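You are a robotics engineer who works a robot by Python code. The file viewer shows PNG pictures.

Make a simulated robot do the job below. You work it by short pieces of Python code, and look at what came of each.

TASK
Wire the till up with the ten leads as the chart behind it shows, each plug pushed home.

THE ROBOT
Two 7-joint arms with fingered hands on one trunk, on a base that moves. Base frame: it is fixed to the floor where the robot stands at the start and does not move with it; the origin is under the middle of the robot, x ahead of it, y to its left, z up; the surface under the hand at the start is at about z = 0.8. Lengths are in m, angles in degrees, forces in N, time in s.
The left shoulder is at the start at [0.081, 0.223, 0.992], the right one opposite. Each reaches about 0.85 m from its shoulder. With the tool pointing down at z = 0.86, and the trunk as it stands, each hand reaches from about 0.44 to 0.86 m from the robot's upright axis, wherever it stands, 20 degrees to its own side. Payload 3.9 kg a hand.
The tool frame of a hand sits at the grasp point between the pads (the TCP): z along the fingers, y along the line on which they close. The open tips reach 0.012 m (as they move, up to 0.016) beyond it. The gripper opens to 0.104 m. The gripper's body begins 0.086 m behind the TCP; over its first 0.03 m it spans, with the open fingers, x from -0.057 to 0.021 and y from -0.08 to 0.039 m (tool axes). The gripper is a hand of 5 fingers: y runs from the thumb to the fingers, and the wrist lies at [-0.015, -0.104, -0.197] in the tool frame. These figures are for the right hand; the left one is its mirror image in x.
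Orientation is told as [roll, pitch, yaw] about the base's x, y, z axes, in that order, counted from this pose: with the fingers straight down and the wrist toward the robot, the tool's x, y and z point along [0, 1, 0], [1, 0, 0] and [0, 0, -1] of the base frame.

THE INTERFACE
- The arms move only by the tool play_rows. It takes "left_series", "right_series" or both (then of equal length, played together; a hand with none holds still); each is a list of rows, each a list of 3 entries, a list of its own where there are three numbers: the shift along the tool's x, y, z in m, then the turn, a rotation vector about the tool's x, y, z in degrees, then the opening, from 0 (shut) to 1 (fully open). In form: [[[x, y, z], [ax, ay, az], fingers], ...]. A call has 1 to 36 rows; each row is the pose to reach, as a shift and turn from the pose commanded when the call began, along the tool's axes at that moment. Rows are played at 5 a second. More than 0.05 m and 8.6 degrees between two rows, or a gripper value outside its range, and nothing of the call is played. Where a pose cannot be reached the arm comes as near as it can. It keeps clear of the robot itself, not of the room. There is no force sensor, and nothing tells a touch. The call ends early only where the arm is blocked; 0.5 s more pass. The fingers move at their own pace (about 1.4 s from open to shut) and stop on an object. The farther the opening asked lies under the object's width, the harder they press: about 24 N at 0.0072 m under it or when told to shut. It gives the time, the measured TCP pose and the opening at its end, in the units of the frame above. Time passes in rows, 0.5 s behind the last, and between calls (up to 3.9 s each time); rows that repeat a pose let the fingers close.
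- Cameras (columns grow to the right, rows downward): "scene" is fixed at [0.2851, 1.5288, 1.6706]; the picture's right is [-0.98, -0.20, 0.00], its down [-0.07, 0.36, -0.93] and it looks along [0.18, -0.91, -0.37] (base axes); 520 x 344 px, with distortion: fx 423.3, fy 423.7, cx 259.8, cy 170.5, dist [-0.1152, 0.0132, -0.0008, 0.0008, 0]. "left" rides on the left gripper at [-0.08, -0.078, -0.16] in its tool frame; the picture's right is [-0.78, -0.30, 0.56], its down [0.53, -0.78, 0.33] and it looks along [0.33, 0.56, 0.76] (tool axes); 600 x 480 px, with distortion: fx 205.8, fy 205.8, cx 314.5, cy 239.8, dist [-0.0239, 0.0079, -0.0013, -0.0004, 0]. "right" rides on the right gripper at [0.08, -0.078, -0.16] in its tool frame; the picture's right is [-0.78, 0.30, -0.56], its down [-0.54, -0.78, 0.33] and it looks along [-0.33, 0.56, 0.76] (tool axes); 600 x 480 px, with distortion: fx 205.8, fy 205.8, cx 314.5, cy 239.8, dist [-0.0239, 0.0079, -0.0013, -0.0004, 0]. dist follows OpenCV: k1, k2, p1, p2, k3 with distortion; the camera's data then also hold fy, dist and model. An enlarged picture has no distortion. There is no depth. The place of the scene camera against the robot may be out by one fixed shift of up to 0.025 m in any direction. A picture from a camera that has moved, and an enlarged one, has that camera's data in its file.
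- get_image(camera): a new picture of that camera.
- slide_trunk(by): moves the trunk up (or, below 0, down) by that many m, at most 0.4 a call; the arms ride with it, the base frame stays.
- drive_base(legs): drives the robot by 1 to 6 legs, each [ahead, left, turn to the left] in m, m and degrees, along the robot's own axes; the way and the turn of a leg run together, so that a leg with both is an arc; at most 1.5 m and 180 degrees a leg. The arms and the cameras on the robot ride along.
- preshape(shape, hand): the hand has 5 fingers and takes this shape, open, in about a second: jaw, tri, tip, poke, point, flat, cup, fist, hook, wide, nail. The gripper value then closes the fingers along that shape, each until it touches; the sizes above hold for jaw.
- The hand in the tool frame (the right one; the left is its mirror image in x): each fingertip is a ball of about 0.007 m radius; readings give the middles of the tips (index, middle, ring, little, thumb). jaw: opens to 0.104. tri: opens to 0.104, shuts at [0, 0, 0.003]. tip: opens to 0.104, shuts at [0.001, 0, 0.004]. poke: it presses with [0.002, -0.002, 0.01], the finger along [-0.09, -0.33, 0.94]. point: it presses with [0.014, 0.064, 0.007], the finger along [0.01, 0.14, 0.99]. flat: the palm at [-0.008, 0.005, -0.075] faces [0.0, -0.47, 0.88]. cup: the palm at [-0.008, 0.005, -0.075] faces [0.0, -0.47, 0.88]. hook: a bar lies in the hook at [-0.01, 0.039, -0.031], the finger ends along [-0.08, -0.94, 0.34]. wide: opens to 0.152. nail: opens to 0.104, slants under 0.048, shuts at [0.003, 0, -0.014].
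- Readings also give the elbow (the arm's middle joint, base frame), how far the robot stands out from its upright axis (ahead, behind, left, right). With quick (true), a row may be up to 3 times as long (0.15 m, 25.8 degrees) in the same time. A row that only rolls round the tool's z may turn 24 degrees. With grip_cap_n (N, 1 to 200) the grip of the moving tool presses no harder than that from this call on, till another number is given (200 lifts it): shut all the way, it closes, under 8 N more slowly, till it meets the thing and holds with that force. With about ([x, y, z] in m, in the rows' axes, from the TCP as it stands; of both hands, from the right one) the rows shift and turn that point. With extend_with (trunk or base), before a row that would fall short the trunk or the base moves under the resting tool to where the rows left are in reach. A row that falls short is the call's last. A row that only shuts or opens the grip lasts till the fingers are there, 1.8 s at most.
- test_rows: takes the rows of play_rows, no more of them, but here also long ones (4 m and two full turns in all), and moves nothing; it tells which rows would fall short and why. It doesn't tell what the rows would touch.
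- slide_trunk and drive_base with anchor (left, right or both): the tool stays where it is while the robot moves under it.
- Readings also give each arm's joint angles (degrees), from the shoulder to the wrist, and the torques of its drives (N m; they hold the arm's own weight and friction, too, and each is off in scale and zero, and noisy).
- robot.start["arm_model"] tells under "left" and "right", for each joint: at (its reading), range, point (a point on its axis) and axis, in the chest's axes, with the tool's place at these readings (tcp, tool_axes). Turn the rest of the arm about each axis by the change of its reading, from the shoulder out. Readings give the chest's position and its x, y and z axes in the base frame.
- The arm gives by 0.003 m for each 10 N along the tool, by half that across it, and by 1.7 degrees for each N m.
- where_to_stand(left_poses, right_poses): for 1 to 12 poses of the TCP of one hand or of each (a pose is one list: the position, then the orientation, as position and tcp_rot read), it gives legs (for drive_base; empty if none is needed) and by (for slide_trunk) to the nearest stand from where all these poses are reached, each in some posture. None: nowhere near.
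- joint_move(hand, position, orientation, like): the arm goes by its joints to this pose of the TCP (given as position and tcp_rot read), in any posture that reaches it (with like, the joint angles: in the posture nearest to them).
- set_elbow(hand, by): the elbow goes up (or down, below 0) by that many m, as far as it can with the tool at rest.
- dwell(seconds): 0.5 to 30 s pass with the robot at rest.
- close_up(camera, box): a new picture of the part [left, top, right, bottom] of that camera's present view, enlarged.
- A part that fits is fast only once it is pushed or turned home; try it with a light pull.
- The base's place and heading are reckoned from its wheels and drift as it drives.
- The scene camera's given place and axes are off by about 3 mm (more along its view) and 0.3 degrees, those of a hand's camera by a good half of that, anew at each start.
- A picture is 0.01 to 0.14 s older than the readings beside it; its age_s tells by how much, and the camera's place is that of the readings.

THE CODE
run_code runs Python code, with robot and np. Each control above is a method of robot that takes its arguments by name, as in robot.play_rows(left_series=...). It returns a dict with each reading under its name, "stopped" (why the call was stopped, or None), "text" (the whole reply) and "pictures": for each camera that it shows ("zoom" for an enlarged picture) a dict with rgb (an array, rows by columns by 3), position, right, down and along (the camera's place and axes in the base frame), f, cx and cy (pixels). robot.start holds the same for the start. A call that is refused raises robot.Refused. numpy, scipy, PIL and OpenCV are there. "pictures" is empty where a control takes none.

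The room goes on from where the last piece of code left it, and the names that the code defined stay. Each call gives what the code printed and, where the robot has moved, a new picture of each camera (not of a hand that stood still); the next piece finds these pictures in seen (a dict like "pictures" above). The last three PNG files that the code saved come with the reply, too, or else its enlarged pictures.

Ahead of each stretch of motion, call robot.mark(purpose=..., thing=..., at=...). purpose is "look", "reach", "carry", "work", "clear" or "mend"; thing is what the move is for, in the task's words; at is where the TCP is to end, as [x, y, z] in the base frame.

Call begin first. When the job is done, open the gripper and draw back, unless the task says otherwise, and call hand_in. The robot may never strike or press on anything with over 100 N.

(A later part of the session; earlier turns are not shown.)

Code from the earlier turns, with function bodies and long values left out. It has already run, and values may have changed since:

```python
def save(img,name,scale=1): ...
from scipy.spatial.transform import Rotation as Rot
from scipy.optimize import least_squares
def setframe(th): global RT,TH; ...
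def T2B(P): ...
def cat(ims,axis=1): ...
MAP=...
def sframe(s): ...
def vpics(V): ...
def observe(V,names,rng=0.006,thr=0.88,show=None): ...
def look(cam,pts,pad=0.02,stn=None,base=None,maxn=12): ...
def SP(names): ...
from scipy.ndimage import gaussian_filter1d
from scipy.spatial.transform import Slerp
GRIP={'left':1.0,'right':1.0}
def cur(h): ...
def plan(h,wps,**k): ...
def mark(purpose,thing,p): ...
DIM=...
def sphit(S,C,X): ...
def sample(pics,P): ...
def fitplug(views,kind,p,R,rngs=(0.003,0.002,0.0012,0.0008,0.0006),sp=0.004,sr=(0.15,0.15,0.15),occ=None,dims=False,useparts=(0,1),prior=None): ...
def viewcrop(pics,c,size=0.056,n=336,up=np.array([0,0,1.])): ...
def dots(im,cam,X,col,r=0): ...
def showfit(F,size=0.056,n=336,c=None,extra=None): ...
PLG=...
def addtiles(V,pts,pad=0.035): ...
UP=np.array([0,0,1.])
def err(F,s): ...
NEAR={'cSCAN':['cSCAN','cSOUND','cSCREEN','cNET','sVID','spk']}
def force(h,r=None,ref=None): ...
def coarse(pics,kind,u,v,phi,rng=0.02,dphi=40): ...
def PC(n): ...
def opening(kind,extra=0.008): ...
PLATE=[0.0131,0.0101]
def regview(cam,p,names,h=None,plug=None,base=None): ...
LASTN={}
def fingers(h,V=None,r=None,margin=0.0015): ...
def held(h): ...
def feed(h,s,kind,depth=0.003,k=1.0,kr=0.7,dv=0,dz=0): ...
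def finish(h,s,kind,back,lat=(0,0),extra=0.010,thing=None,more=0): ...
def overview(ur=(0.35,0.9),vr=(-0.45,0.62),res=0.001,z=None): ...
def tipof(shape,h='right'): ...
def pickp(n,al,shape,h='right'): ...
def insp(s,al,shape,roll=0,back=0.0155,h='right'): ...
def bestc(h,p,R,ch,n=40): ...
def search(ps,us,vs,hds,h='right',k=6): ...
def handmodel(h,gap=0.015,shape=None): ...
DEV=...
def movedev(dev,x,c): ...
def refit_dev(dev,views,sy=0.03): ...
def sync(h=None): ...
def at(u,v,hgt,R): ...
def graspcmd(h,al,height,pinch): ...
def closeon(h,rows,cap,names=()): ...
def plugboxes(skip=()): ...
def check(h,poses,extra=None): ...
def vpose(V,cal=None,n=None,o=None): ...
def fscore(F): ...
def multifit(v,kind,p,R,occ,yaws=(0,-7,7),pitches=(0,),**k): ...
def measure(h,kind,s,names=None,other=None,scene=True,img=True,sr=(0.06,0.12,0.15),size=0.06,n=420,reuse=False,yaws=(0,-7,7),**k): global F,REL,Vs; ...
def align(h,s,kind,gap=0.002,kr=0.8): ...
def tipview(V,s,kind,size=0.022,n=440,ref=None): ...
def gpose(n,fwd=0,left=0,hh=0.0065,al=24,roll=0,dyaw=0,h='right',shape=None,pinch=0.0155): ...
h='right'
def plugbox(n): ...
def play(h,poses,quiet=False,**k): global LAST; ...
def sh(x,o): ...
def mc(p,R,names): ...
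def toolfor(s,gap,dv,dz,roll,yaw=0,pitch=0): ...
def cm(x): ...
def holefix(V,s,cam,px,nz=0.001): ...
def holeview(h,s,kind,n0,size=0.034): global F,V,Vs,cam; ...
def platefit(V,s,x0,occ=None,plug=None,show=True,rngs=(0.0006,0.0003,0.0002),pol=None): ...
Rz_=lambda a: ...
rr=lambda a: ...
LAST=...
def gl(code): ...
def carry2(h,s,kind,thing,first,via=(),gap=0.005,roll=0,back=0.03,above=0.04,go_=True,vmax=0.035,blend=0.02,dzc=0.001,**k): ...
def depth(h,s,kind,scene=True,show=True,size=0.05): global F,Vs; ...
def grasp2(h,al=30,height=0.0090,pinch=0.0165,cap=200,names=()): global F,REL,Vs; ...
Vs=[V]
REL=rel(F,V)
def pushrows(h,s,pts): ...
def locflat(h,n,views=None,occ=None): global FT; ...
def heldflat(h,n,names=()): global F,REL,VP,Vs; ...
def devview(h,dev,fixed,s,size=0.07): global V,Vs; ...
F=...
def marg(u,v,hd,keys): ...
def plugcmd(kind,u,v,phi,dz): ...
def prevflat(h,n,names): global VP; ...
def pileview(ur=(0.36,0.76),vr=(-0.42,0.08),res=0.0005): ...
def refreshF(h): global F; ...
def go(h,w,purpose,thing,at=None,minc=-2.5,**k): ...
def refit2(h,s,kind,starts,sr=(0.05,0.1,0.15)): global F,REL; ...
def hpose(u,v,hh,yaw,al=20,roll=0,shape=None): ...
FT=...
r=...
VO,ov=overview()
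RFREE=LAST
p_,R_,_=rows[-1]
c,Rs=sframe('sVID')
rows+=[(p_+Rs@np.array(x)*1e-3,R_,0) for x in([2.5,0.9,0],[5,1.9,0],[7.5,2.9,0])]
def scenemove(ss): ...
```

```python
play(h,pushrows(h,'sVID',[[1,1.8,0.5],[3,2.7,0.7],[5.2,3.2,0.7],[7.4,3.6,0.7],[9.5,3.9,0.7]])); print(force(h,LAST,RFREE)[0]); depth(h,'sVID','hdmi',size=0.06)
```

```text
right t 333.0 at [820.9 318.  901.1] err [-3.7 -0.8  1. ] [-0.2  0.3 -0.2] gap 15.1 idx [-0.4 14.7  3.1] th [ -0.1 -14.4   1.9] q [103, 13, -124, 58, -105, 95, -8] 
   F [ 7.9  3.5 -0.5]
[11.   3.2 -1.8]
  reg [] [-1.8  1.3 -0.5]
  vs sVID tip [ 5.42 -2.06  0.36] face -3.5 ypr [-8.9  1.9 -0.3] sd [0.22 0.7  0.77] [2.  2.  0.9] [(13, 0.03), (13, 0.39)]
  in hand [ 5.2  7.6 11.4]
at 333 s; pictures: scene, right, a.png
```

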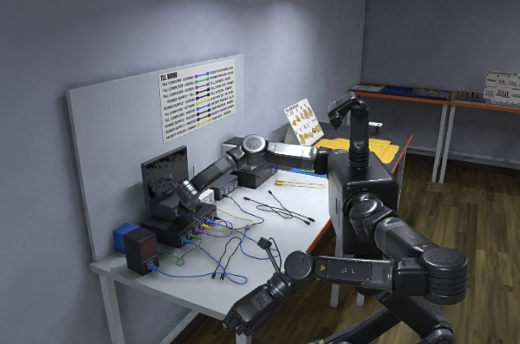

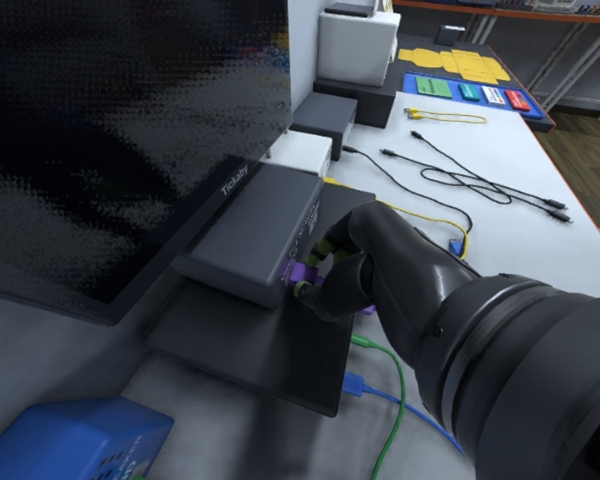

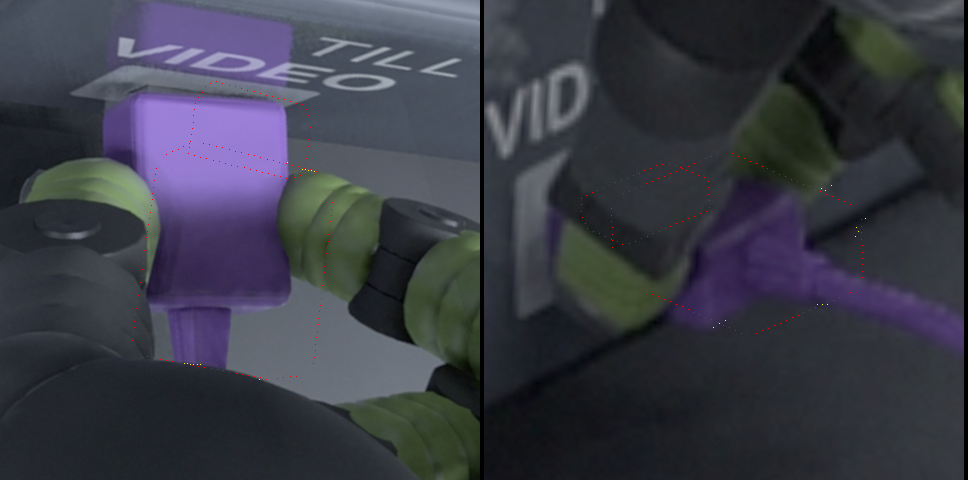

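```python
V=Vs[0]; c,Rs=sframe('sVID'); addtiles(V,SP(['sVID','sPOW']),0.03)
def slidefit(V,s,x0,rngs=(0.0012,0.0006,0.0003),show=True):
    """plate of s on its known height: du, dv, yaw"""
    m0=list(MAP[s]); pics=vpics(V); C=pics[0]['position']; x=np.array(x0,float); w,hh=PLATE; pol=(1 if s[0]=='r' or s[:2]=='pr' else -1); occ=fingers(h,V)
    def segs(x):
        c,Rs=sframe([m0[0]+x[0],m0[1]+x[1],m0[2],m0[3]+x[2]]); y,z=Rs[:,1],Rs[:,2]; X=[];T=[]
        for sg in(-1,1):
            for t in np.linspace(-0.011,0.011,30): X.append(c+sg*z*hh+y*t);T.append(y)
            for t in np.linspace(-0.008,0.008,20): X.append(c+sg*y*w+z*t);T.append(z)
        X=np.array(X);T=np.array(T); n=np.cross(T,X-C); n/=np.linalg.norm(n,axis=1)[:,None]; n*=np.sign(((X-c)*n).sum(1))[:,None]; return X,T,n
    for rng in rngs:
        X,T,n=segs(x); ts=np.arange(-rng-0.0002,rng+0.0002,0.00002); acc=0
        for o in(-1,0,1):
            cc,dn=sample(pics,(X+T*o*0.0003)[:,None,:]+ts[None,:,None]*n[:,None,:]); acc=acc+np.nan_to_num(cc)[...,:2].mean(2)/3
        g=gaussian_filter1d(acc,4,axis=1,order=1,mode='nearest')*pol; sc=g*np.exp(-0.5*(ts/rng)**2)*((g>=np.roll(g,1,1))&(g>=np.roll(g,-1,1))); i=sc.argmax(1); Y=X+ts[i][:,None]*n; gg=g[np.arange(len(i)),i]; ok=(gg>0.4*np.median(gg))&~sphit(occ,C,X)
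        N=np.cross(T,Y-C); N/=np.linalg.norm(N,axis=1)[:,None]
        so=least_squares(lambda x:((segs(x)[0]-C)*N).sum(1)[ok]/0.00003,x,x_scale=[1e-3,1e-3,1],loss='cauchy'); x=so.x
    print('  plate',s,(x[:2]*1000).round(2),x[2].round(2),'res',(np.median(np.abs(so.fun))*0.03).round(3),ok.sum())
    im,cam=viewcrop(pics,T2B(np.array(m0[:3])+[x[0],x[1],0]),0.04,700,up=RT[:,0]); dots(im,cam,Y[ok],(255,0,0)); return x,im
x1,i1=slidefit(V,'sVID',[0.0047,0.0055,-2]); x2,i2=slidefit(V,'sPOW',[0.002,0.0055,-2]); save(cat([i1,i2]),'a.png')
```

```text
plate sVID [5.   6.45] -2.41 res 0.001 68
  plate sPOW [2.08 6.63] -2.47 res 0.002 100
at 333 s; pictures: a.png
```

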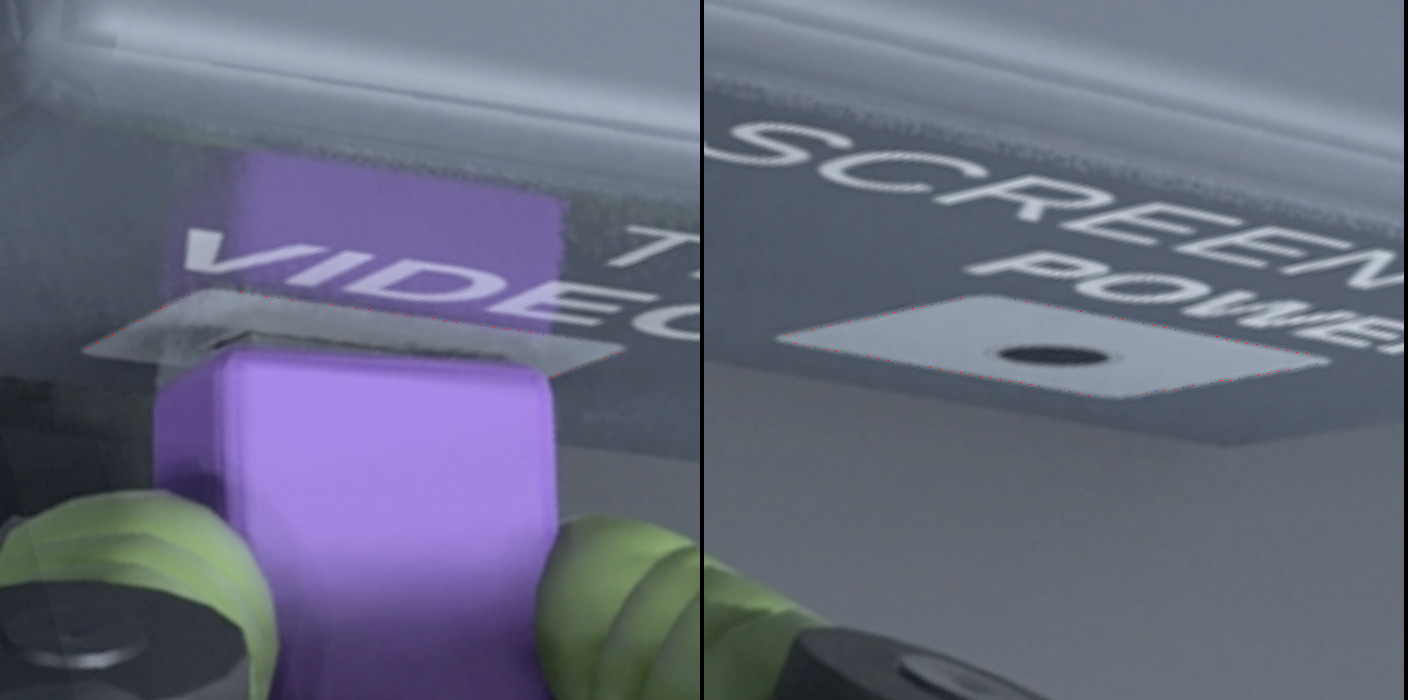

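```python
print(DEV['stand']); movedev('stand',np.array([0.005,0.00645,np.radians(-2.44)]),np.array(MAP['sVID'][:3]))
play(h,pushrows(h,'sVID',[[3.2,0.3,-0.5]])); print(force(h,LAST,RFREE)[0])
def gapcheck(h,s,x0=(0,0,0),other=None,n0=None):
    global V,Vs
    c,Rs=sframe(s); V,_=regview(h,c-Rs[:,0]*0.005,[]); addtiles(V,SP([s]+([other] if other else [])),0.025); Vs=[V]
    if other: xo,io=slidefit(V,other,list(x0),rngs=(0.002,0.0012,0.0006,0.0003)); d_=np.array(MAP[s][:2])-MAP[other][:2]; x0=(xo[0]-np.radians(xo[2])*d_[1],xo[1]+np.radians(xo[2])*d_[0],xo[2])
    return slidefit(V,s,list(x0))
x1,i1=gapcheck(h,'sVID',other='sPOW'); save(i1,'a.png')
```

```text
(['sVID', 'sPOW'], ['stand', 'mon'])
right t 333.4 at [822.  317.2 899.9] err [-5.9 -1.7  0.3] [-0.2  0.4 -0.2] gap 15.2 idx [-0.4 14.7  3.1] th [ -0.1 -14.4   1.9] q [103, 13, -124, 57, -105, 95, -8] 
   F [11.9  3.1 -1.2]
[15.   2.8 -2.4]
  plate sPOW [-0.44 -0.54] -0.22 res 0.003 100
  plate sVID [-0.28 -0.88] -0.0 res 0.019 67
at 333 s; pictures: scene, a.png
```

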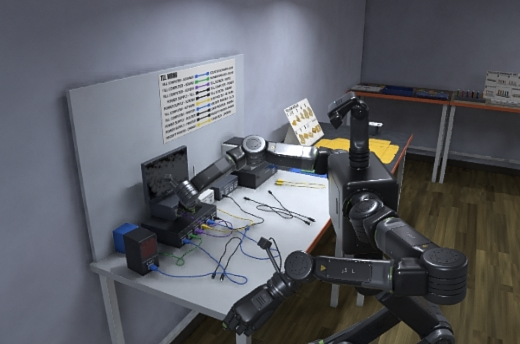

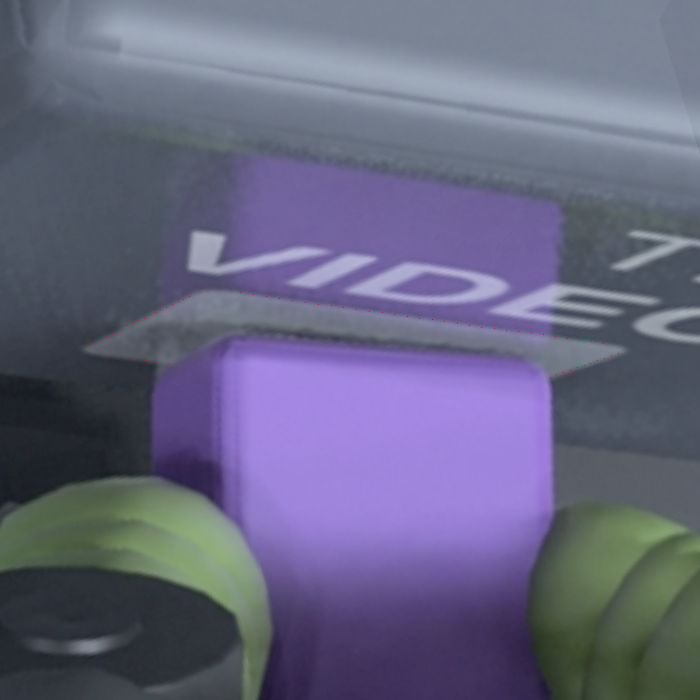

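```python
finish(h,'sVID','hdmi',back=10.5,lat=(-2.5,0),extra=0.007,thing='the screen VIDEO socket',more=2)
x1,i2=gapcheck(h,'sVID',other='sPOW'); save(cat([i1,i2]),'a.png')
```

```text
right t 334.7 at [819.7 318.9 899.7] err [2.5 2.  0.1] [ 0.1 -0.2  0.2] gap 14.4 idx [ 1.1 14.1  3.8] th [  2.  -15.9   3.1] q [104, 14, -124, 60, -105, 95, -6] 
   F [-7.8 -2.9  1.1]
right t 336.3 at [818.  317.3 901. ] err [0.7 0.4 1.4] [-0. -0. -0.] gap 28.1 idx [ 0.4 21.2  3.7] th [ -0.1 -22.5   3. ] q [104, 14, -124, 60, -105, 96, -6] 
   F [-2.2  0.2  1.2]
  pull was [-5.6 -3.1 -0.1] push was [14.1  2.9 -2.3]
  plate sPOW [0.6  2.46] -0.86 res 0.02 100
  plate sVID [1.65 1.72] -0.62 res 0.021 67
at 336 s; pictures: scene, right, a.png
```

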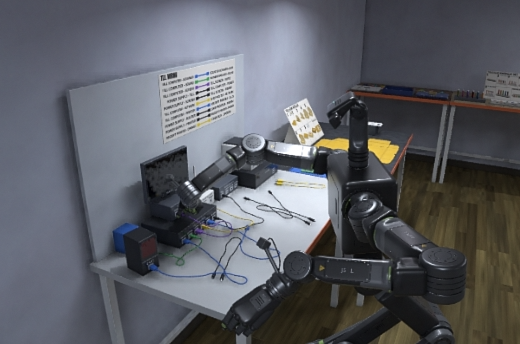

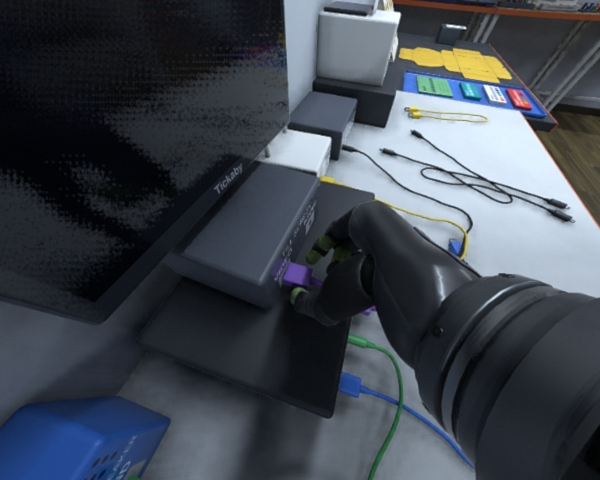

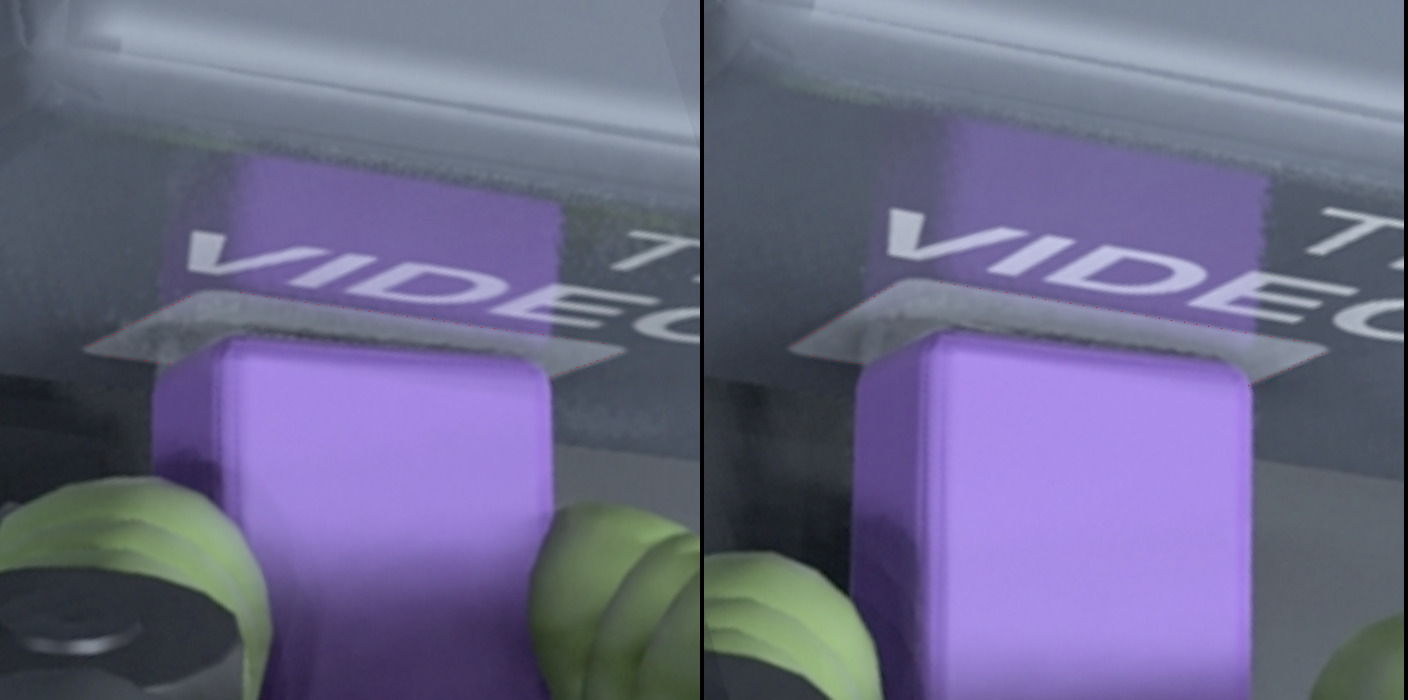

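```python
movedev('stand',np.array([0.0016,0.002,np.radians(-0.8)]),np.array(MAP['sVID'][:3]))
cp,cR=cur(h); pg,Rg=gpose('Y2b',al=32); sl=Slerp([0,1],Rot.from_matrix([cR,Rg])); g=opening('net',0.008)
w=[(cp-cR[:,2]*0.014+UP*0.022,cR,GRIP[h]),(T2B([0.74,0.2,0.94]),sl(0.15).as_matrix(),g),(T2B([0.68,-0.25,0.885]),sl(0.85).as_matrix(),g),gpose('Y2b',0,0,0.052,al=32,pinch=0.019)+(g,),gpose('Y2b',0,0,0.034,al=32,pinch=0.019)+(g,)]
r=go(h,w,'reach','plug of the yellow opener lead',at=pg,blend=0.03)
```

```text
22 rows; min clear ((26.8, 'table', 'thumb'), 21) end (26.8, 'table', 'thumb') | every row is in reach
right t 342.0 at [ 679.4 -375.9  836.3] err [ 0.8 -1.6  0. ] [-0.2 -0.2 -0.3] gap 21.5 idx [ 0.2 18.5  3.7] th [ -0.3 -19.8   4.1] q [108, 121, -117, 84, -134, 37, -81] 
   F [-6.1  5.2  2.4]
at 342 s; pictures: scene, right
```

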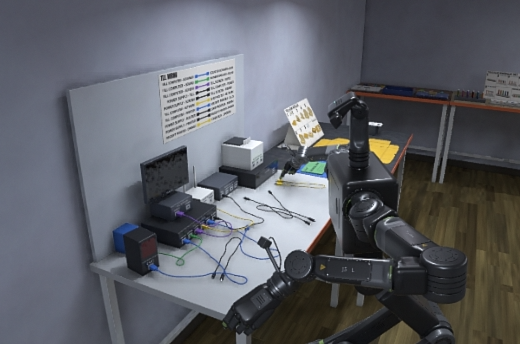

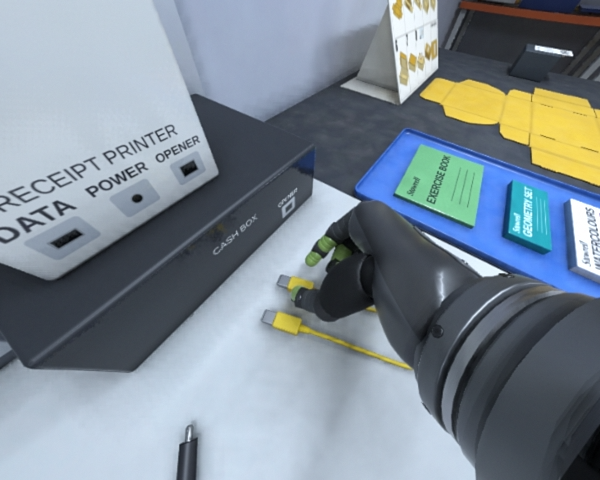

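```python
a0=prevflat(h,'Y2b',['prDATA','prPOW','prOPEN','cash'])
if FT['st'][0][1]<0.08 and FT['st'][0][0]>100:
    im=grasp2(h,al=32,height=0.0098,pinch=0.0185,cap=12); save(cat([a0,im]),'a.png'); print(held(h))
else: save(a0,'a.png')
```

```text
['prDATA', 'prPOW', 'prOPEN', 'cash'] [-0.1  0.1  0.6]
net [ 698.8 -368.2  804.9] ypr [16.8  0.1 -0. ] sd [0.06 0.1  0.26] [0.2 0.2 0.1] [(194, 0.03)] [25.6 14.6 12.6 13.  11.8  7.7]
[[-18.4, -19.9, 29.0], [-18.5, 18.4, 28.4]]
  move [ -0.4   1.  -25.2]
4 rows; min clear ((1.7, 'table', 'thumb'), 3) end (1.7, 'table', 'thumb') | every row is in reach
right t 344.5 at [ 679.  -374.   812.6] err [ 0.8 -0.7  1.5] [-0.3 -0.1  0.1] gap 13.4 idx [ 1.7 13.3  2.8] th [ -0.3 -12.4   2.9] q [110, 121, -121, 82, -136, 35, -78] 
   F [-7.3  5.3  3.8]
  dF [-1.2  0.1  1.3]
net [ 700.  -368.2  803.9] ypr [17.9  1.6  0.3] sd [0.09 0.15 0.35] [0.5 0.5 0.3] [(178, 0.03)] [25.6 14.6 12.6 13.  11.8  7.7]
  in hand [13.7  1.3 17.4] tool z 811.5
True
at 345 s; pictures: scene, right, a.png
```

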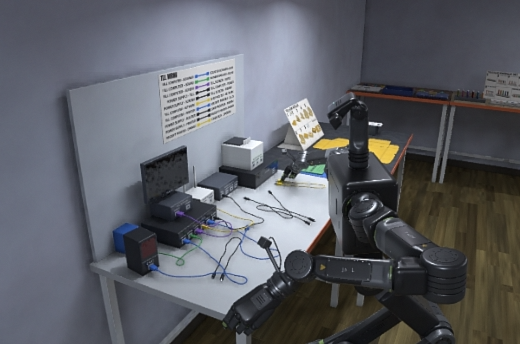

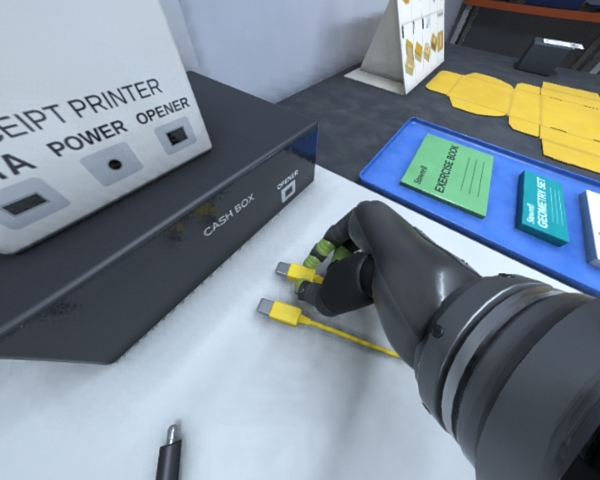

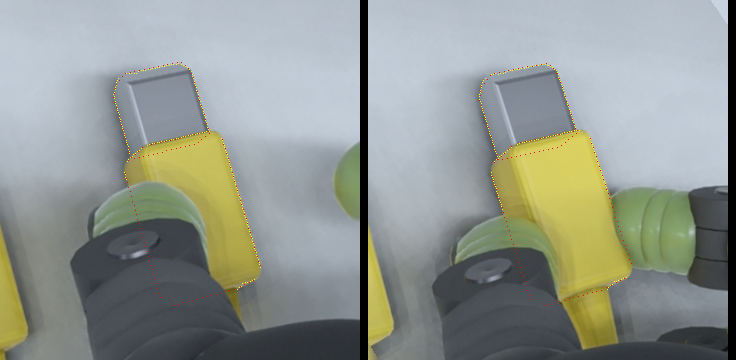

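```python
r=carry2(h,'cash','net','yellow lead to the cash box OPENER socket',[(0,-0.002,0.016)],via=[],above=0.003,back=0.028,vmax=0.022,blend=0.012,dzc=0.0); print(r is True)
```

```text
10 rows; min clear ((18.5, 'table', 'thumb'), 2) end (19.8, 'table', 'thumb') | every row is in reach
right t 347.0 at [ 718.  -442.1  830.2] err [0.7 0.4 1. ] [-0.2 -0.1  0.1] gap 12.2 idx [ 1.7 13.3  2.8] th [ -0.3 -12.4   2.9] q [119, 109, -129, 64, -136, 41, -66] 
   F [-6.1  6.   3.2]
True
at 347 s; pictures: scene, right
```

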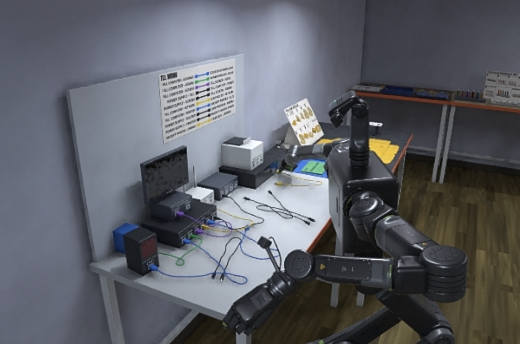

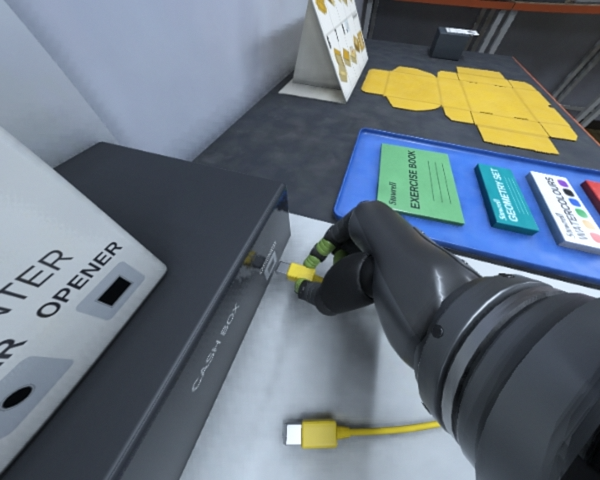

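```python
e=measure(h,'net','cash',sr=(0.04,0.1,0.15))
```

```text
own ['cash', 'prOPEN'] [0.6, 0.8, 0.5] [0.02, 0.0, 0.09] (128, 0.031)
  vs cash tip [-6.43 -0.51 -0.81] face -19.4 ypr [ 0.2 -1.   1.6] sd [0.07 0.23 0.45] [0.9 0.5 0.3] [(179, 0.03)]
  scene [-0.1, 0.1, -0.1] (58, 0.041)
  vs cash tip [-6.88  0.03  0.34] face -19.9 ypr [-0.3  0.2 -0.2] sd [0.04 0.07 0.12] [0.6 0.4 0.2] [(181, 0.03), (91, 0.23)]
  in hand [13.8  1.5 17.1] actual-cmd [-0.3  0.   0.4]
at 347 s; pictures: a.png
```

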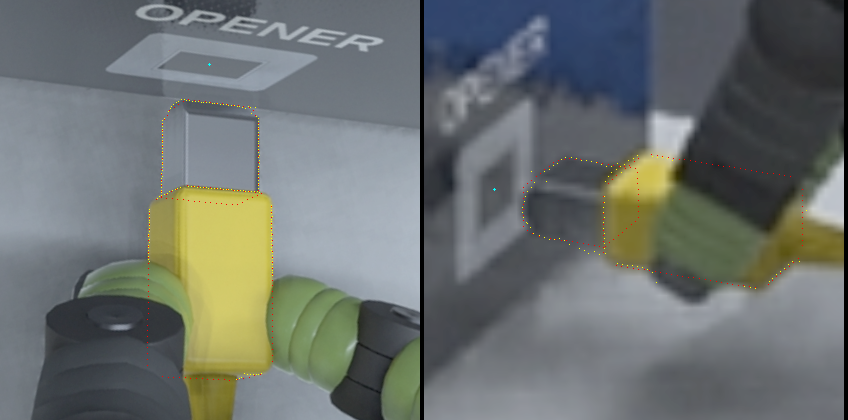

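```python
RFREE=LAST; rows=feed(h,'cash','net',depth=0.0035,k=1.0,kr=0.0); p_,R_,_=rows[-1]; c,Rs=sframe('cash')
rows+=[(p_+Rs@np.array(x)*1e-3,R_,0) for x in([2.5,1.0,0],[5,2.0,0],[7.5,2.8,0],[10,3.4,0])]
mark('work','yellow plug into the cash box OPENER socket',rows[-1][0]); play(h,rows,grip_cap_n=200); print(force(h,LAST,RFREE)[0]); depth(h,'cash','net',size=0.06)
```

```text
right t 348.9 at [ 731.2 -440.7  830.5] err [-6.5 -1.6  1.6] [-0.4  0.1 -0.4] gap 10.5 idx [ 1.2 12.8  4.5] th [-0.3 -9.5  1.6] q [120, 105, -133, 60, -134, 40, -65] 
   F [2.3 7.7 2. ]
[ 8.4  1.6 -1.1]
  reg ['prOPEN', 'prPOW'] [0.6 2.7 0.6]
  vs cash tip [7.15 0.75 0.86] face -5.8 ypr [ 1.5 -1.1 -0.5] sd [0.06 0.11 0.2 ] [0.8 0.7 0.5] [(87, 0.02), (48, 0.19)]
  in hand [13.8  1.7 16.2]
at 349 s; pictures: scene, right, a.png
```

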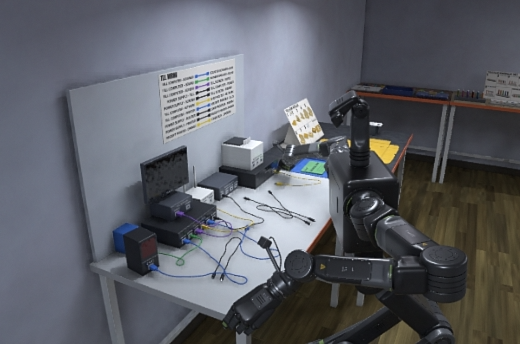

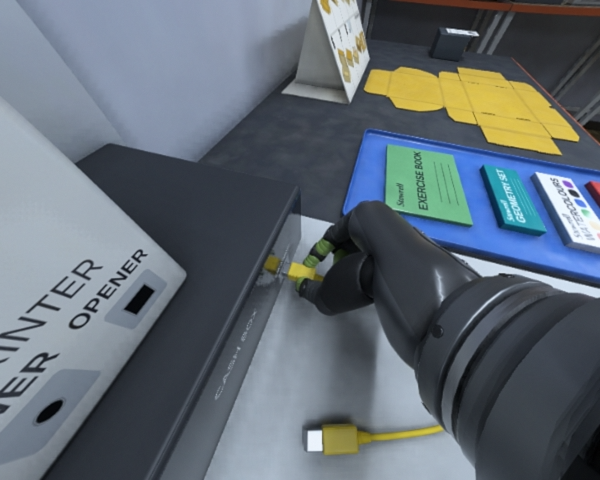

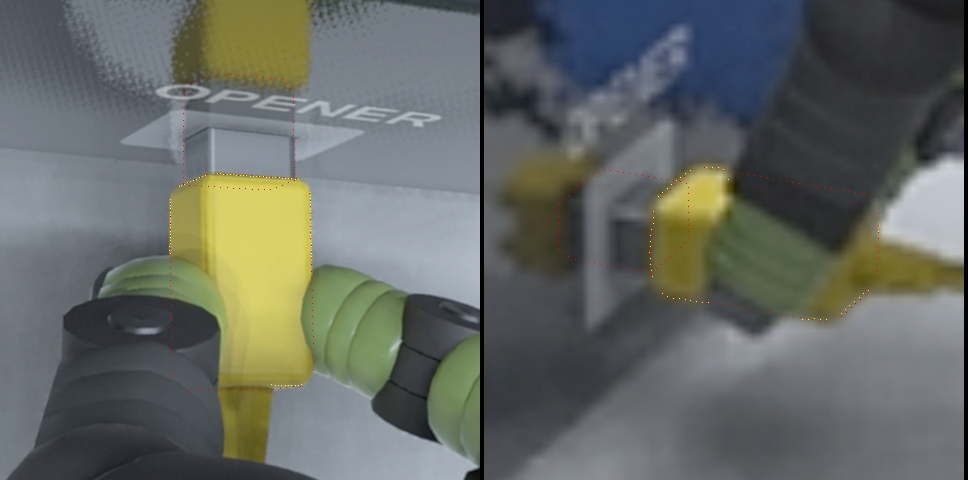

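```python
play(h,pushrows(h,'cash',[[2.5,0.7,0],[5,1.2,0],[7.5,1.6,0],[10,1.9,0],[12,2.1,0]])); print(force(h,LAST,RFREE)[0]); depth(h,'cash','net',size=0.06)
```

```text
right t 350.2 at [ 739.9 -442.5  831.1] err [-9.7 -5.5  2.2] [-0.4  0.4 -0.7] gap 10.5 idx [ 1.2 12.8  4.5] th [ -1.4 -10.8   2.1] q [112, 101, -132, 57, -129, 37, -62] 
   F [9.7 7.8 1.2]
[15.7  2.  -1.4]
  reg ['prOPEN', 'prPOW'] [-0.3  0.5 -0.1]
  vs cash tip [12.65  0.65  0.44] face -0.3 ypr [1.7 0.4 0.4] sd [0.05 0.11 0.21] [0.9 0.6 0.5] [(81, 0.03), (47, 0.13)]
  in hand [12.1  1.9 15.9]
at 350 s; pictures: scene, right, a.png
```

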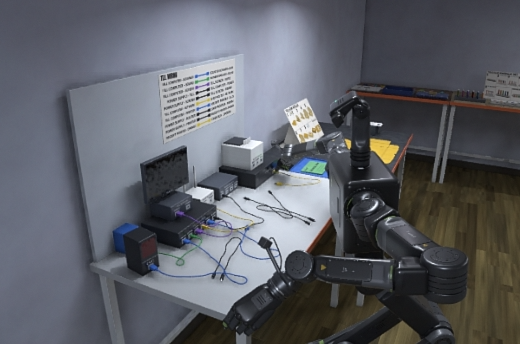

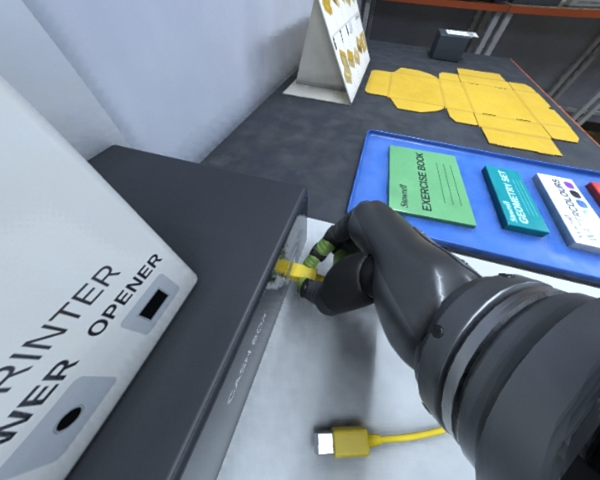

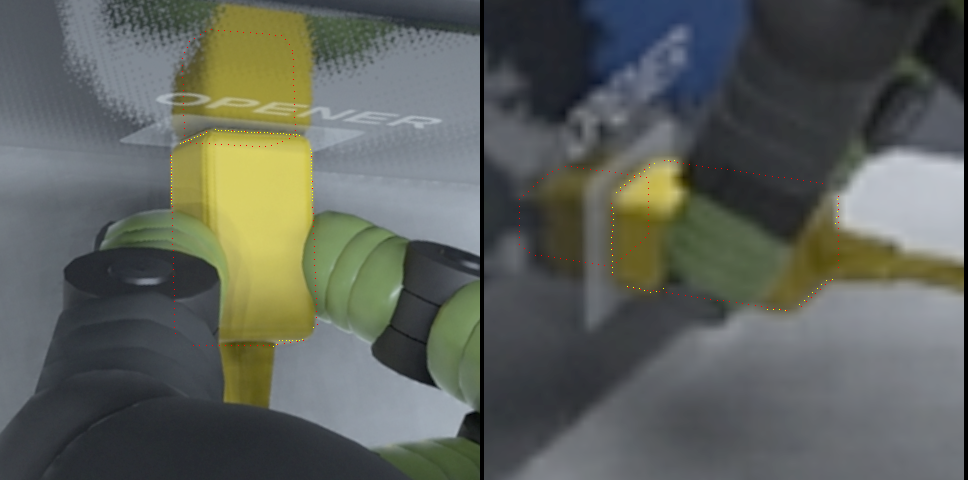

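```python
finish(h,'cash','net',back=14,lat=(-4.5,0.5),extra=0.008,thing='the cash box OPENER socket',more=3)
def seated(h,s,kind,scene=True):
    """depth of a plug that stands in its socket"""
    global F,Vs
    c,Rs=sframe(s); V,names=regview(h,c-Rs[:,0]*0.016,[x for x in NEAR[s] if x!=s]); Vs=[V]; vs=[vpics(V)]; occ=fingers(h,V,margin=0.0008)
    if scene: W=look('scene',c-Rs[:,0]*0.018,0.026); vs.append(vpics(W))
    F=fitplug(vs,kind,c,Rs,occ=occ,sp=np.array([0.003,0.0015,0.001]),sr=(0.04,0.06,0.08),useparts=(0,),rngs=(0.0012,0.0008,0.0006)); err(F,s); return showfit(F,0.05,400,c=c-Rs[:,0]*0.013)
a0=seated(h,'cash','net'); VP=Vs[0]; addtiles(VP,np.array([PC('Y2a')]),0.04)
b=coarse(vpics(VP),'net',*PLG['Y2a'][1:],0.02,30); print(b); PLG['Y2a']=('net',)+tuple(b[1:]); a1=locflat(h,'Y2a'); save(a0,'a.png'); save(a1,'b.png')
```

```text
right t 351.5 at [ 738.9 -441.7  830.5] err [ 3.2 -0.1  1.1] [-0.2 -0.2 -0.1] gap 10.0 idx [ 0.7 14.1  4.2] th [ -0.4 -10.6   2.4] q [110, 102, -130, 59, -130, 36, -61] 
   F [-8.5  8.6  2. ]
right t 353.1 at [ 735.4 -441.3  830.8] err [-0.3  0.3  1.4] [-0.2 -0.1  0.1] gap 25.5 idx [-0.2 18.4  4.2] th [ -0.7 -18.9   1.7] q [109, 103, -130, 59, -130, 36, -61] 
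   F [-5.7  6.   1.9]
  pull was [-2.7  2.6  0.1] push was [15.2  1.9 -0.5]
  vs cash tip [12.97  0.2   0.34] face -0.0 ypr [-0.2  0.2  0.6] sd [0.04 0.1  0.2 ] [0.6 0.6 0.3] [(169, 0.04), (41, 0.24)]
(0.8590871691703796, np.float64(0.6749115710763848), np.float64(-0.3344722665304633), 14.75982794005601)
net [ 687.6 -329.9  805.6] ypr [17.   0.1 -0.5] sd [0.04 0.04 0.22] [0.2 0.2 0.1] [(223, 0.05)] [25.6 14.6 12.6 13.  11.8  7.7]
at 353 s; pictures: scene, right, a.png, b.png
```

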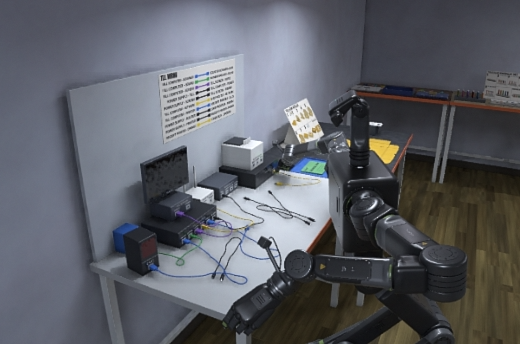

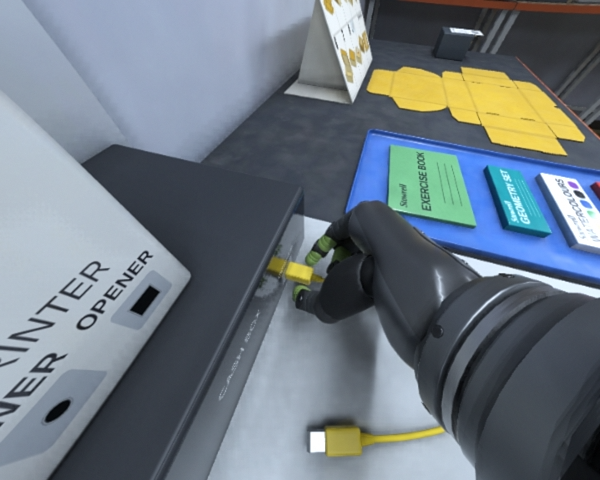

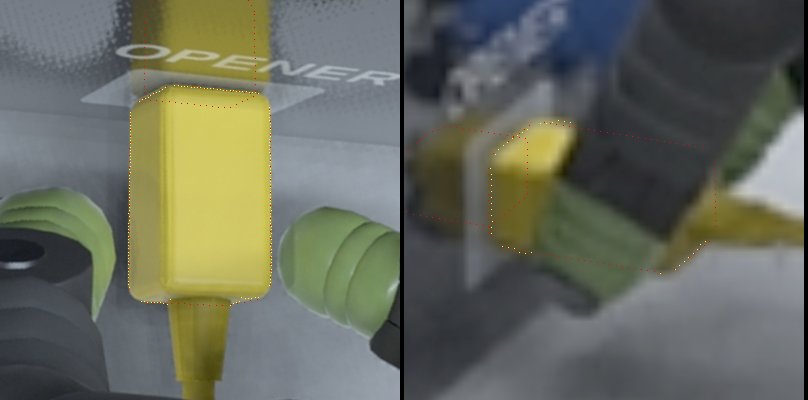

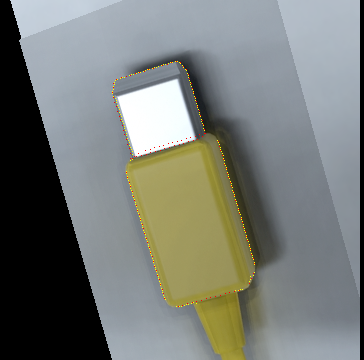

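```python
def pickflat(h,n,thing,via=(),al=32,pinch=0.0185,height=0.0105,cap=12,names=(),extra=0.009,first=True):
    global F,REL,VP,Vs
    kind=PLG[n][0]; cp,cR=cur(h); g=opening(kind,extra)
    w=([(cp-cR[:,2]*0.014+UP*0.022,cR,GRIP[h])] if first else [])+list(via)+[gpose(n,0,-0.0005,0.05,al=al,pinch=pinch)+(g,),gpose(n,0,-0.0005,0.024,al=al,pinch=pinch)+(g,),gpose(n,0,-0.0005,height,al=al,pinch=pinch)+(g,)]
    poses=plan(h,w,blend=0.018,vmax=0.03,acc=4); t=check(h,poses); assert 'every row' in t['text']
    mark('reach',thing,poses[-1][0]); play(h,poses+[poses[-1][:2]+(0.0,)],grip_cap_n=cap); LASTN.pop(h,None)
pickflat(h,'Y2a','other plug of the yellow opener lead')
```

```text
11 rows; min clear ((3.3, 'table', 'thumb'), 10) end (3.3, 'table', 'thumb') | every row is in reach
right t 356.8 at [ 668.1 -337.1  813.4] err [ 0.1 -0.7  0.6] [ 0.1 -0.2 -0.3] gap 11.2 idx [ 0.3 11.6  4.4] th [  0.4 -12.5   3.5] q [103, 122, -120, 92, -144, 37, -64] 
   F [-5.6  3.8  2.6]
at 357 s; pictures: scene, right
```

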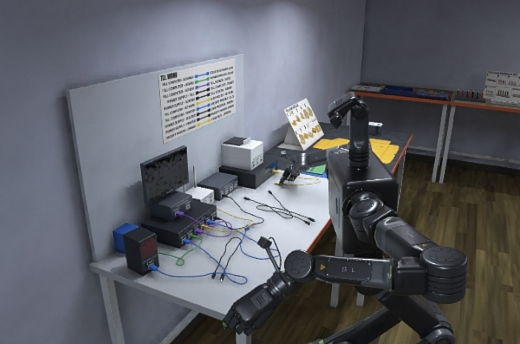

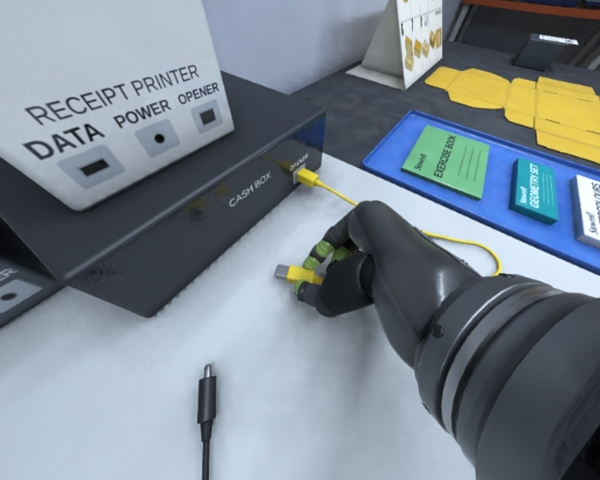

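```python
save(heldflat(h,'Y2a',['prDATA','prPOW','prOPEN']),'a.png')
if held(h) and F['st'][0][1]<0.1:
    r=carry2(h,'prOPEN','net','yellow lead to the printer OPENER socket',[(0,0,0.03)],via=[(0.695,-0.352,0.90,0.6)],above=0.004,back=0.035,vmax=0.026,blend=0.02,dzc=0.0); print(r is True)
```

```text
net [ 687.7 -329.8  805. ] ypr [21.7  0.   0.1] sd [0.07 0.11 0.25] [0.2 0.2 0.2] [(173, 0.03)] [25.6 14.6 12.6 13.  11.8  7.7]
  in hand [13.2 -0.9 18.5]
12 rows; min clear ((20.4, 'cash', 'thumb'), 11) end (20.4, 'cash', 'thumb') | every row is in reach
right t 359.6 at [ 760.2 -367.3  915.8] err [1.  0.2 0.6] [ 0.1 -0.1 -0.1] gap 10.2 idx [ 2.  12.1  3.4] th [  1.1 -12.4   2.4] q [99, 103, -102, 76, -135, 63, -59] 
   F [-5.5  4.4  1.5]
True
at 360 s; pictures: scene, right, a.png
```

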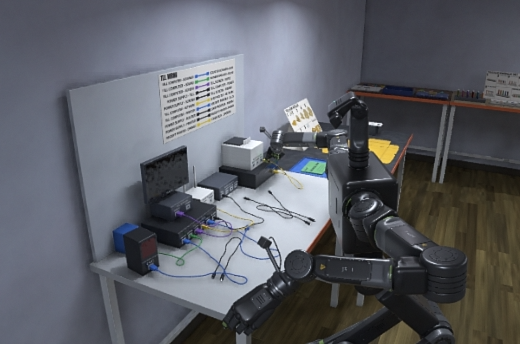

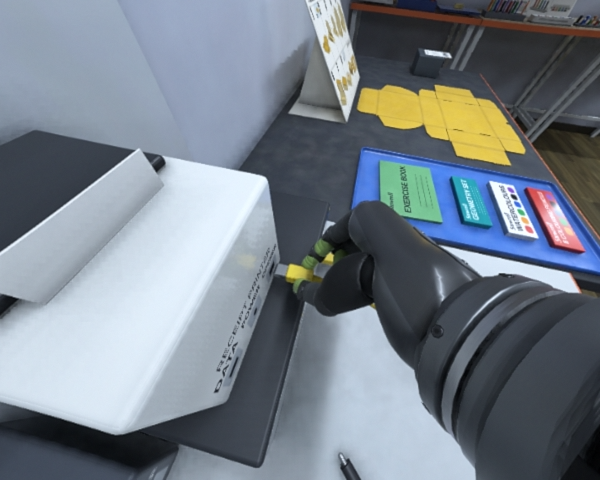

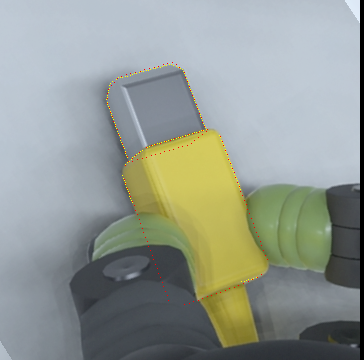

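```python
NEAR['prOPEN']=['prOPEN','prPOW','prDATA']; e=measure(h,'net','prOPEN',sr=(0.04,0.1,0.15))
```

```text
own ['prOPEN', 'prPOW', 'prDATA'] [-0.1, 1.5, 0.5] [0.01, 0.11, 0.14] (192, 0.029)
  vs prOPEN tip [-3.43  0.19  0.36] face -16.4 ypr [ 0.3 -1.4  4.9] sd [0.04 0.2  0.4 ] [1.2 0.5 0.3] [(178, 0.05)]
  scene [-0.1, -0.1, -0.1] (57, 0.06)
  vs prOPEN tip [-3.45  0.28  0.53] face -16.4 ypr [ 0.4 -1.5  3.1] sd [0.03 0.07 0.12] [0.9 0.4 0.2] [(185, 0.06), (103, 0.32)]
  in hand [14.5 -0.4 18.4] actual-cmd [0.3 0.4 0.3]
at 360 s; pictures: a.png
```

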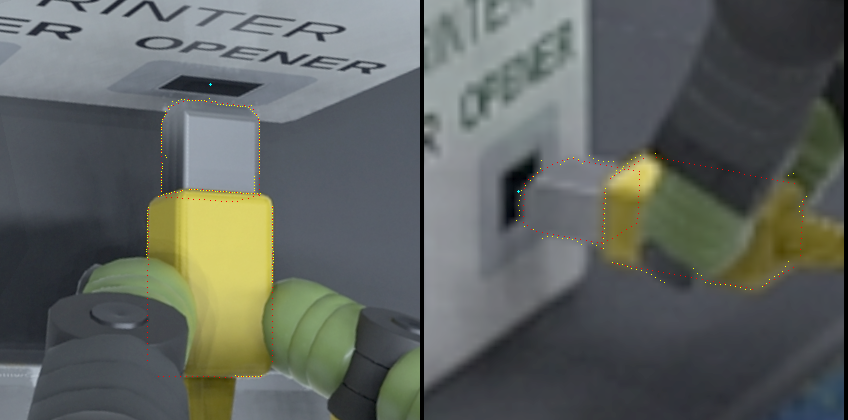

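```python
RFREE=LAST; rows=feed(h,'prOPEN','net',depth=0.0035,k=0.9,kr=0.6); p_,R_,_=rows[-1]; c,Rs=sframe('prOPEN')
rows+=[(p_+Rs@np.array(x)*1e-3,R_,0) for x in([2.5,1.0,0],[5,2.0,0],[7.5,2.8,0],[10,3.4,0],[12.5,3.9,0])]
mark('work','yellow plug into the printer OPENER socket',rows[-1][0]); play(h,rows,grip_cap_n=200); print(force(h,LAST,RFREE)[0]); depth(h,'prOPEN','net',size=0.06)
```

```text
right t 361.8 at [ 772.8 -364.9  917.1] err [-6.  -1.4  1.9] [-0.2  0.4 -0.9] gap 9.2 idx [ 1.  10.   4.2] th [-1.3 -8.9  0.8] q [98, 99, -102, 73, -136, 64, -58] 
   F [ 7.7  4.9 -0.2]
[13.   0.7 -1.4]
  reg ['prPOW', 'prDATA'] [-1.6  1.2 -0.1]
  vs prOPEN tip [ 2.17 -0.86  1.24] face -10.8 ypr [ 3.8 -1.3 -0.6] sd [0.16 0.16 0.3 ] [1.4 1.  1.4] [(44, 0.11), (55, 0.26)]
  in hand [ 9.4  3.4 15.6]
at 362 s; pictures: scene, right, a.png
```

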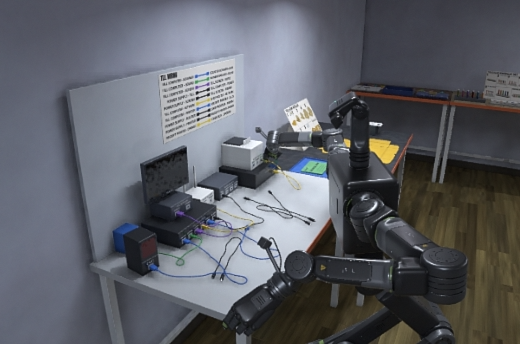

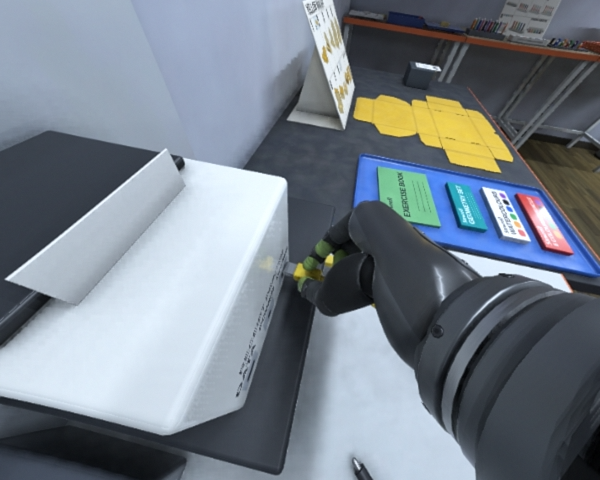

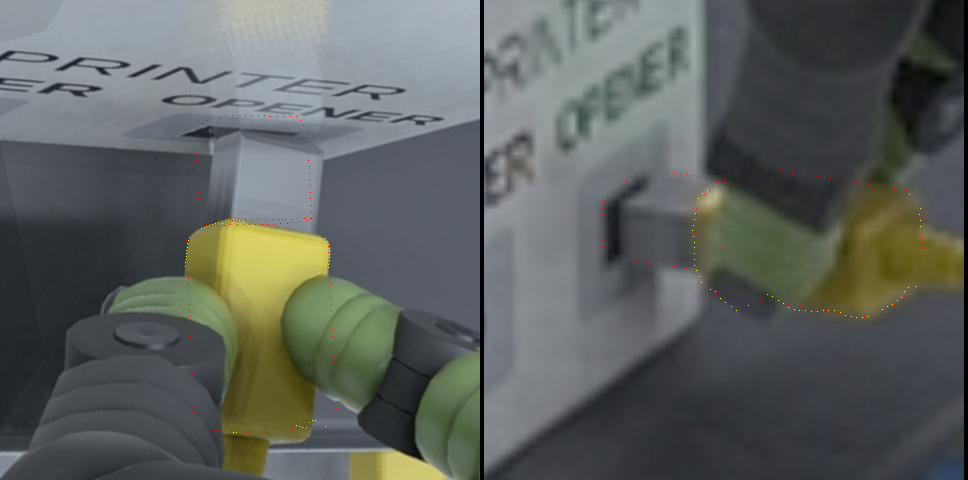

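```python
print(DIM, PLATE, MAP['prOPEN'], MAP['prPOW'], NEAR['prOPEN'])
print(force(h,LAST,RFREE))
```

```text
{'usb': [0.0257, 0.0175, 0.0109, 0.009, 0.012, 0.0045], 'net': [0.0256, 0.0146, 0.0126, 0.013, 0.0118, 0.0077], 'hdmi': [0.0256, 0.0204, 0.0116, 0.009, 0.0143, 0.0042], 'bar': [0.02555, 0.0119, 0.0119, 0.0095, 0.0054, 0.0054], 'aud': [0.02565, 0.011, 0.011, 0.0138, 0.0034, 0.0034]} [0.0131, 0.0101] [0.7979617484279763, -0.3687078532831647, 0.9073994717071056, 0, 'net'] [0.7979161390544578, -0.3247635400355347, 0.9074290803743941, 0, 'bar'] ['prOPEN', 'prPOW', 'prDATA']
(array([13. ,  0.7, -1.4]), array([ 0.3,  0.4, -0.1,  0.1,  0. , -0.1, -0. ]))
at 362 s; pictures: none, as the robot has not moved
```

```python
s='prOPEN';kind='net'
c,Rs=sframe(s)
V,_=regview(h,c-Rs[:,0]*0.02,[]); addtiles(V,np.array([c-Rs[:,0]*0.04,c]),0.025)
W=look('scene',c-Rs[:,0]*0.025,0.04)
a1,_=viewcrop(vpics(V),c-Rs[:,0]*0.022,0.08,640)
a2,_=viewcrop(vpics(W),c-Rs[:,0]*0.022,0.10,640)
save(cat([a1,a2]),'a.png')
print(LAST['text'][:1500])
```

```text
t: 361.8
left_position: [0.4861, 0.7435, 0.9708]
left_tcp_rot: [-31.6, -3.0, 60.0]
left_finger_gap: 0.0273
left_shape: tip
left_fingertips: [[-0.0007, 0.02, 0.0043], [0.0082, -0.0035, -0.0476], [0.0255, -0.0079, -0.0553], [0.0371, -0.0081, -0.0618], [-0.0001, -0.0213, 0.0028]]
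left_joint angles: [69.4, 107.1, -70.0, 129.0, 53.5, -46.7, 99.1]
left_joint torques: [2.69, 5.2, 7.38, -0.78, -0.6, 0.61, -0.11]
left_elbow: [0.0316, 0.737, 1.1602]
right_position: [0.649, -0.5567, 0.9171]
right_tcp_rot: [31.0, -2.3, -110.8]
right_finger_gap: 0.0092
right_shape: tip
right_fingertips: [[0.001, 0.01, 0.0042], [-0.0076, -0.0028, -0.0586], [-0.025, -0.0037, -0.0658], [-0.0367, -0.0046, -0.0714], [-0.0013, -0.0089, 0.0008]]
right_joint angles: [98.1, 99.3, -102.4, 72.8, -136.0, 64.4, -58.4]
right_joint torques: [5.22, -5.93, 7.78, 3.12, -0.68, -2.47, 0.32]
right_elbow: [0.2987, -0.3199, 1.1154]
right joints allow a turn about the tool's z of: [60.0, -130.0]
trunk travel left (down, up): [-0.244, 0.147]
robot x, y, heading: [0.1871, 0.2131, 12.3]
stands out: [0.436, 0.399, 0.609, 0.885]
chest position: [0.1728, 0.2158, 1.1281]
chest axes: [[0.9742, 0.2121, -0.0775], [-0.2128, 0.9771, -0.0006], [0.0756, 0.0171, 0.997]]
at 362 s; pictures: a.png
```

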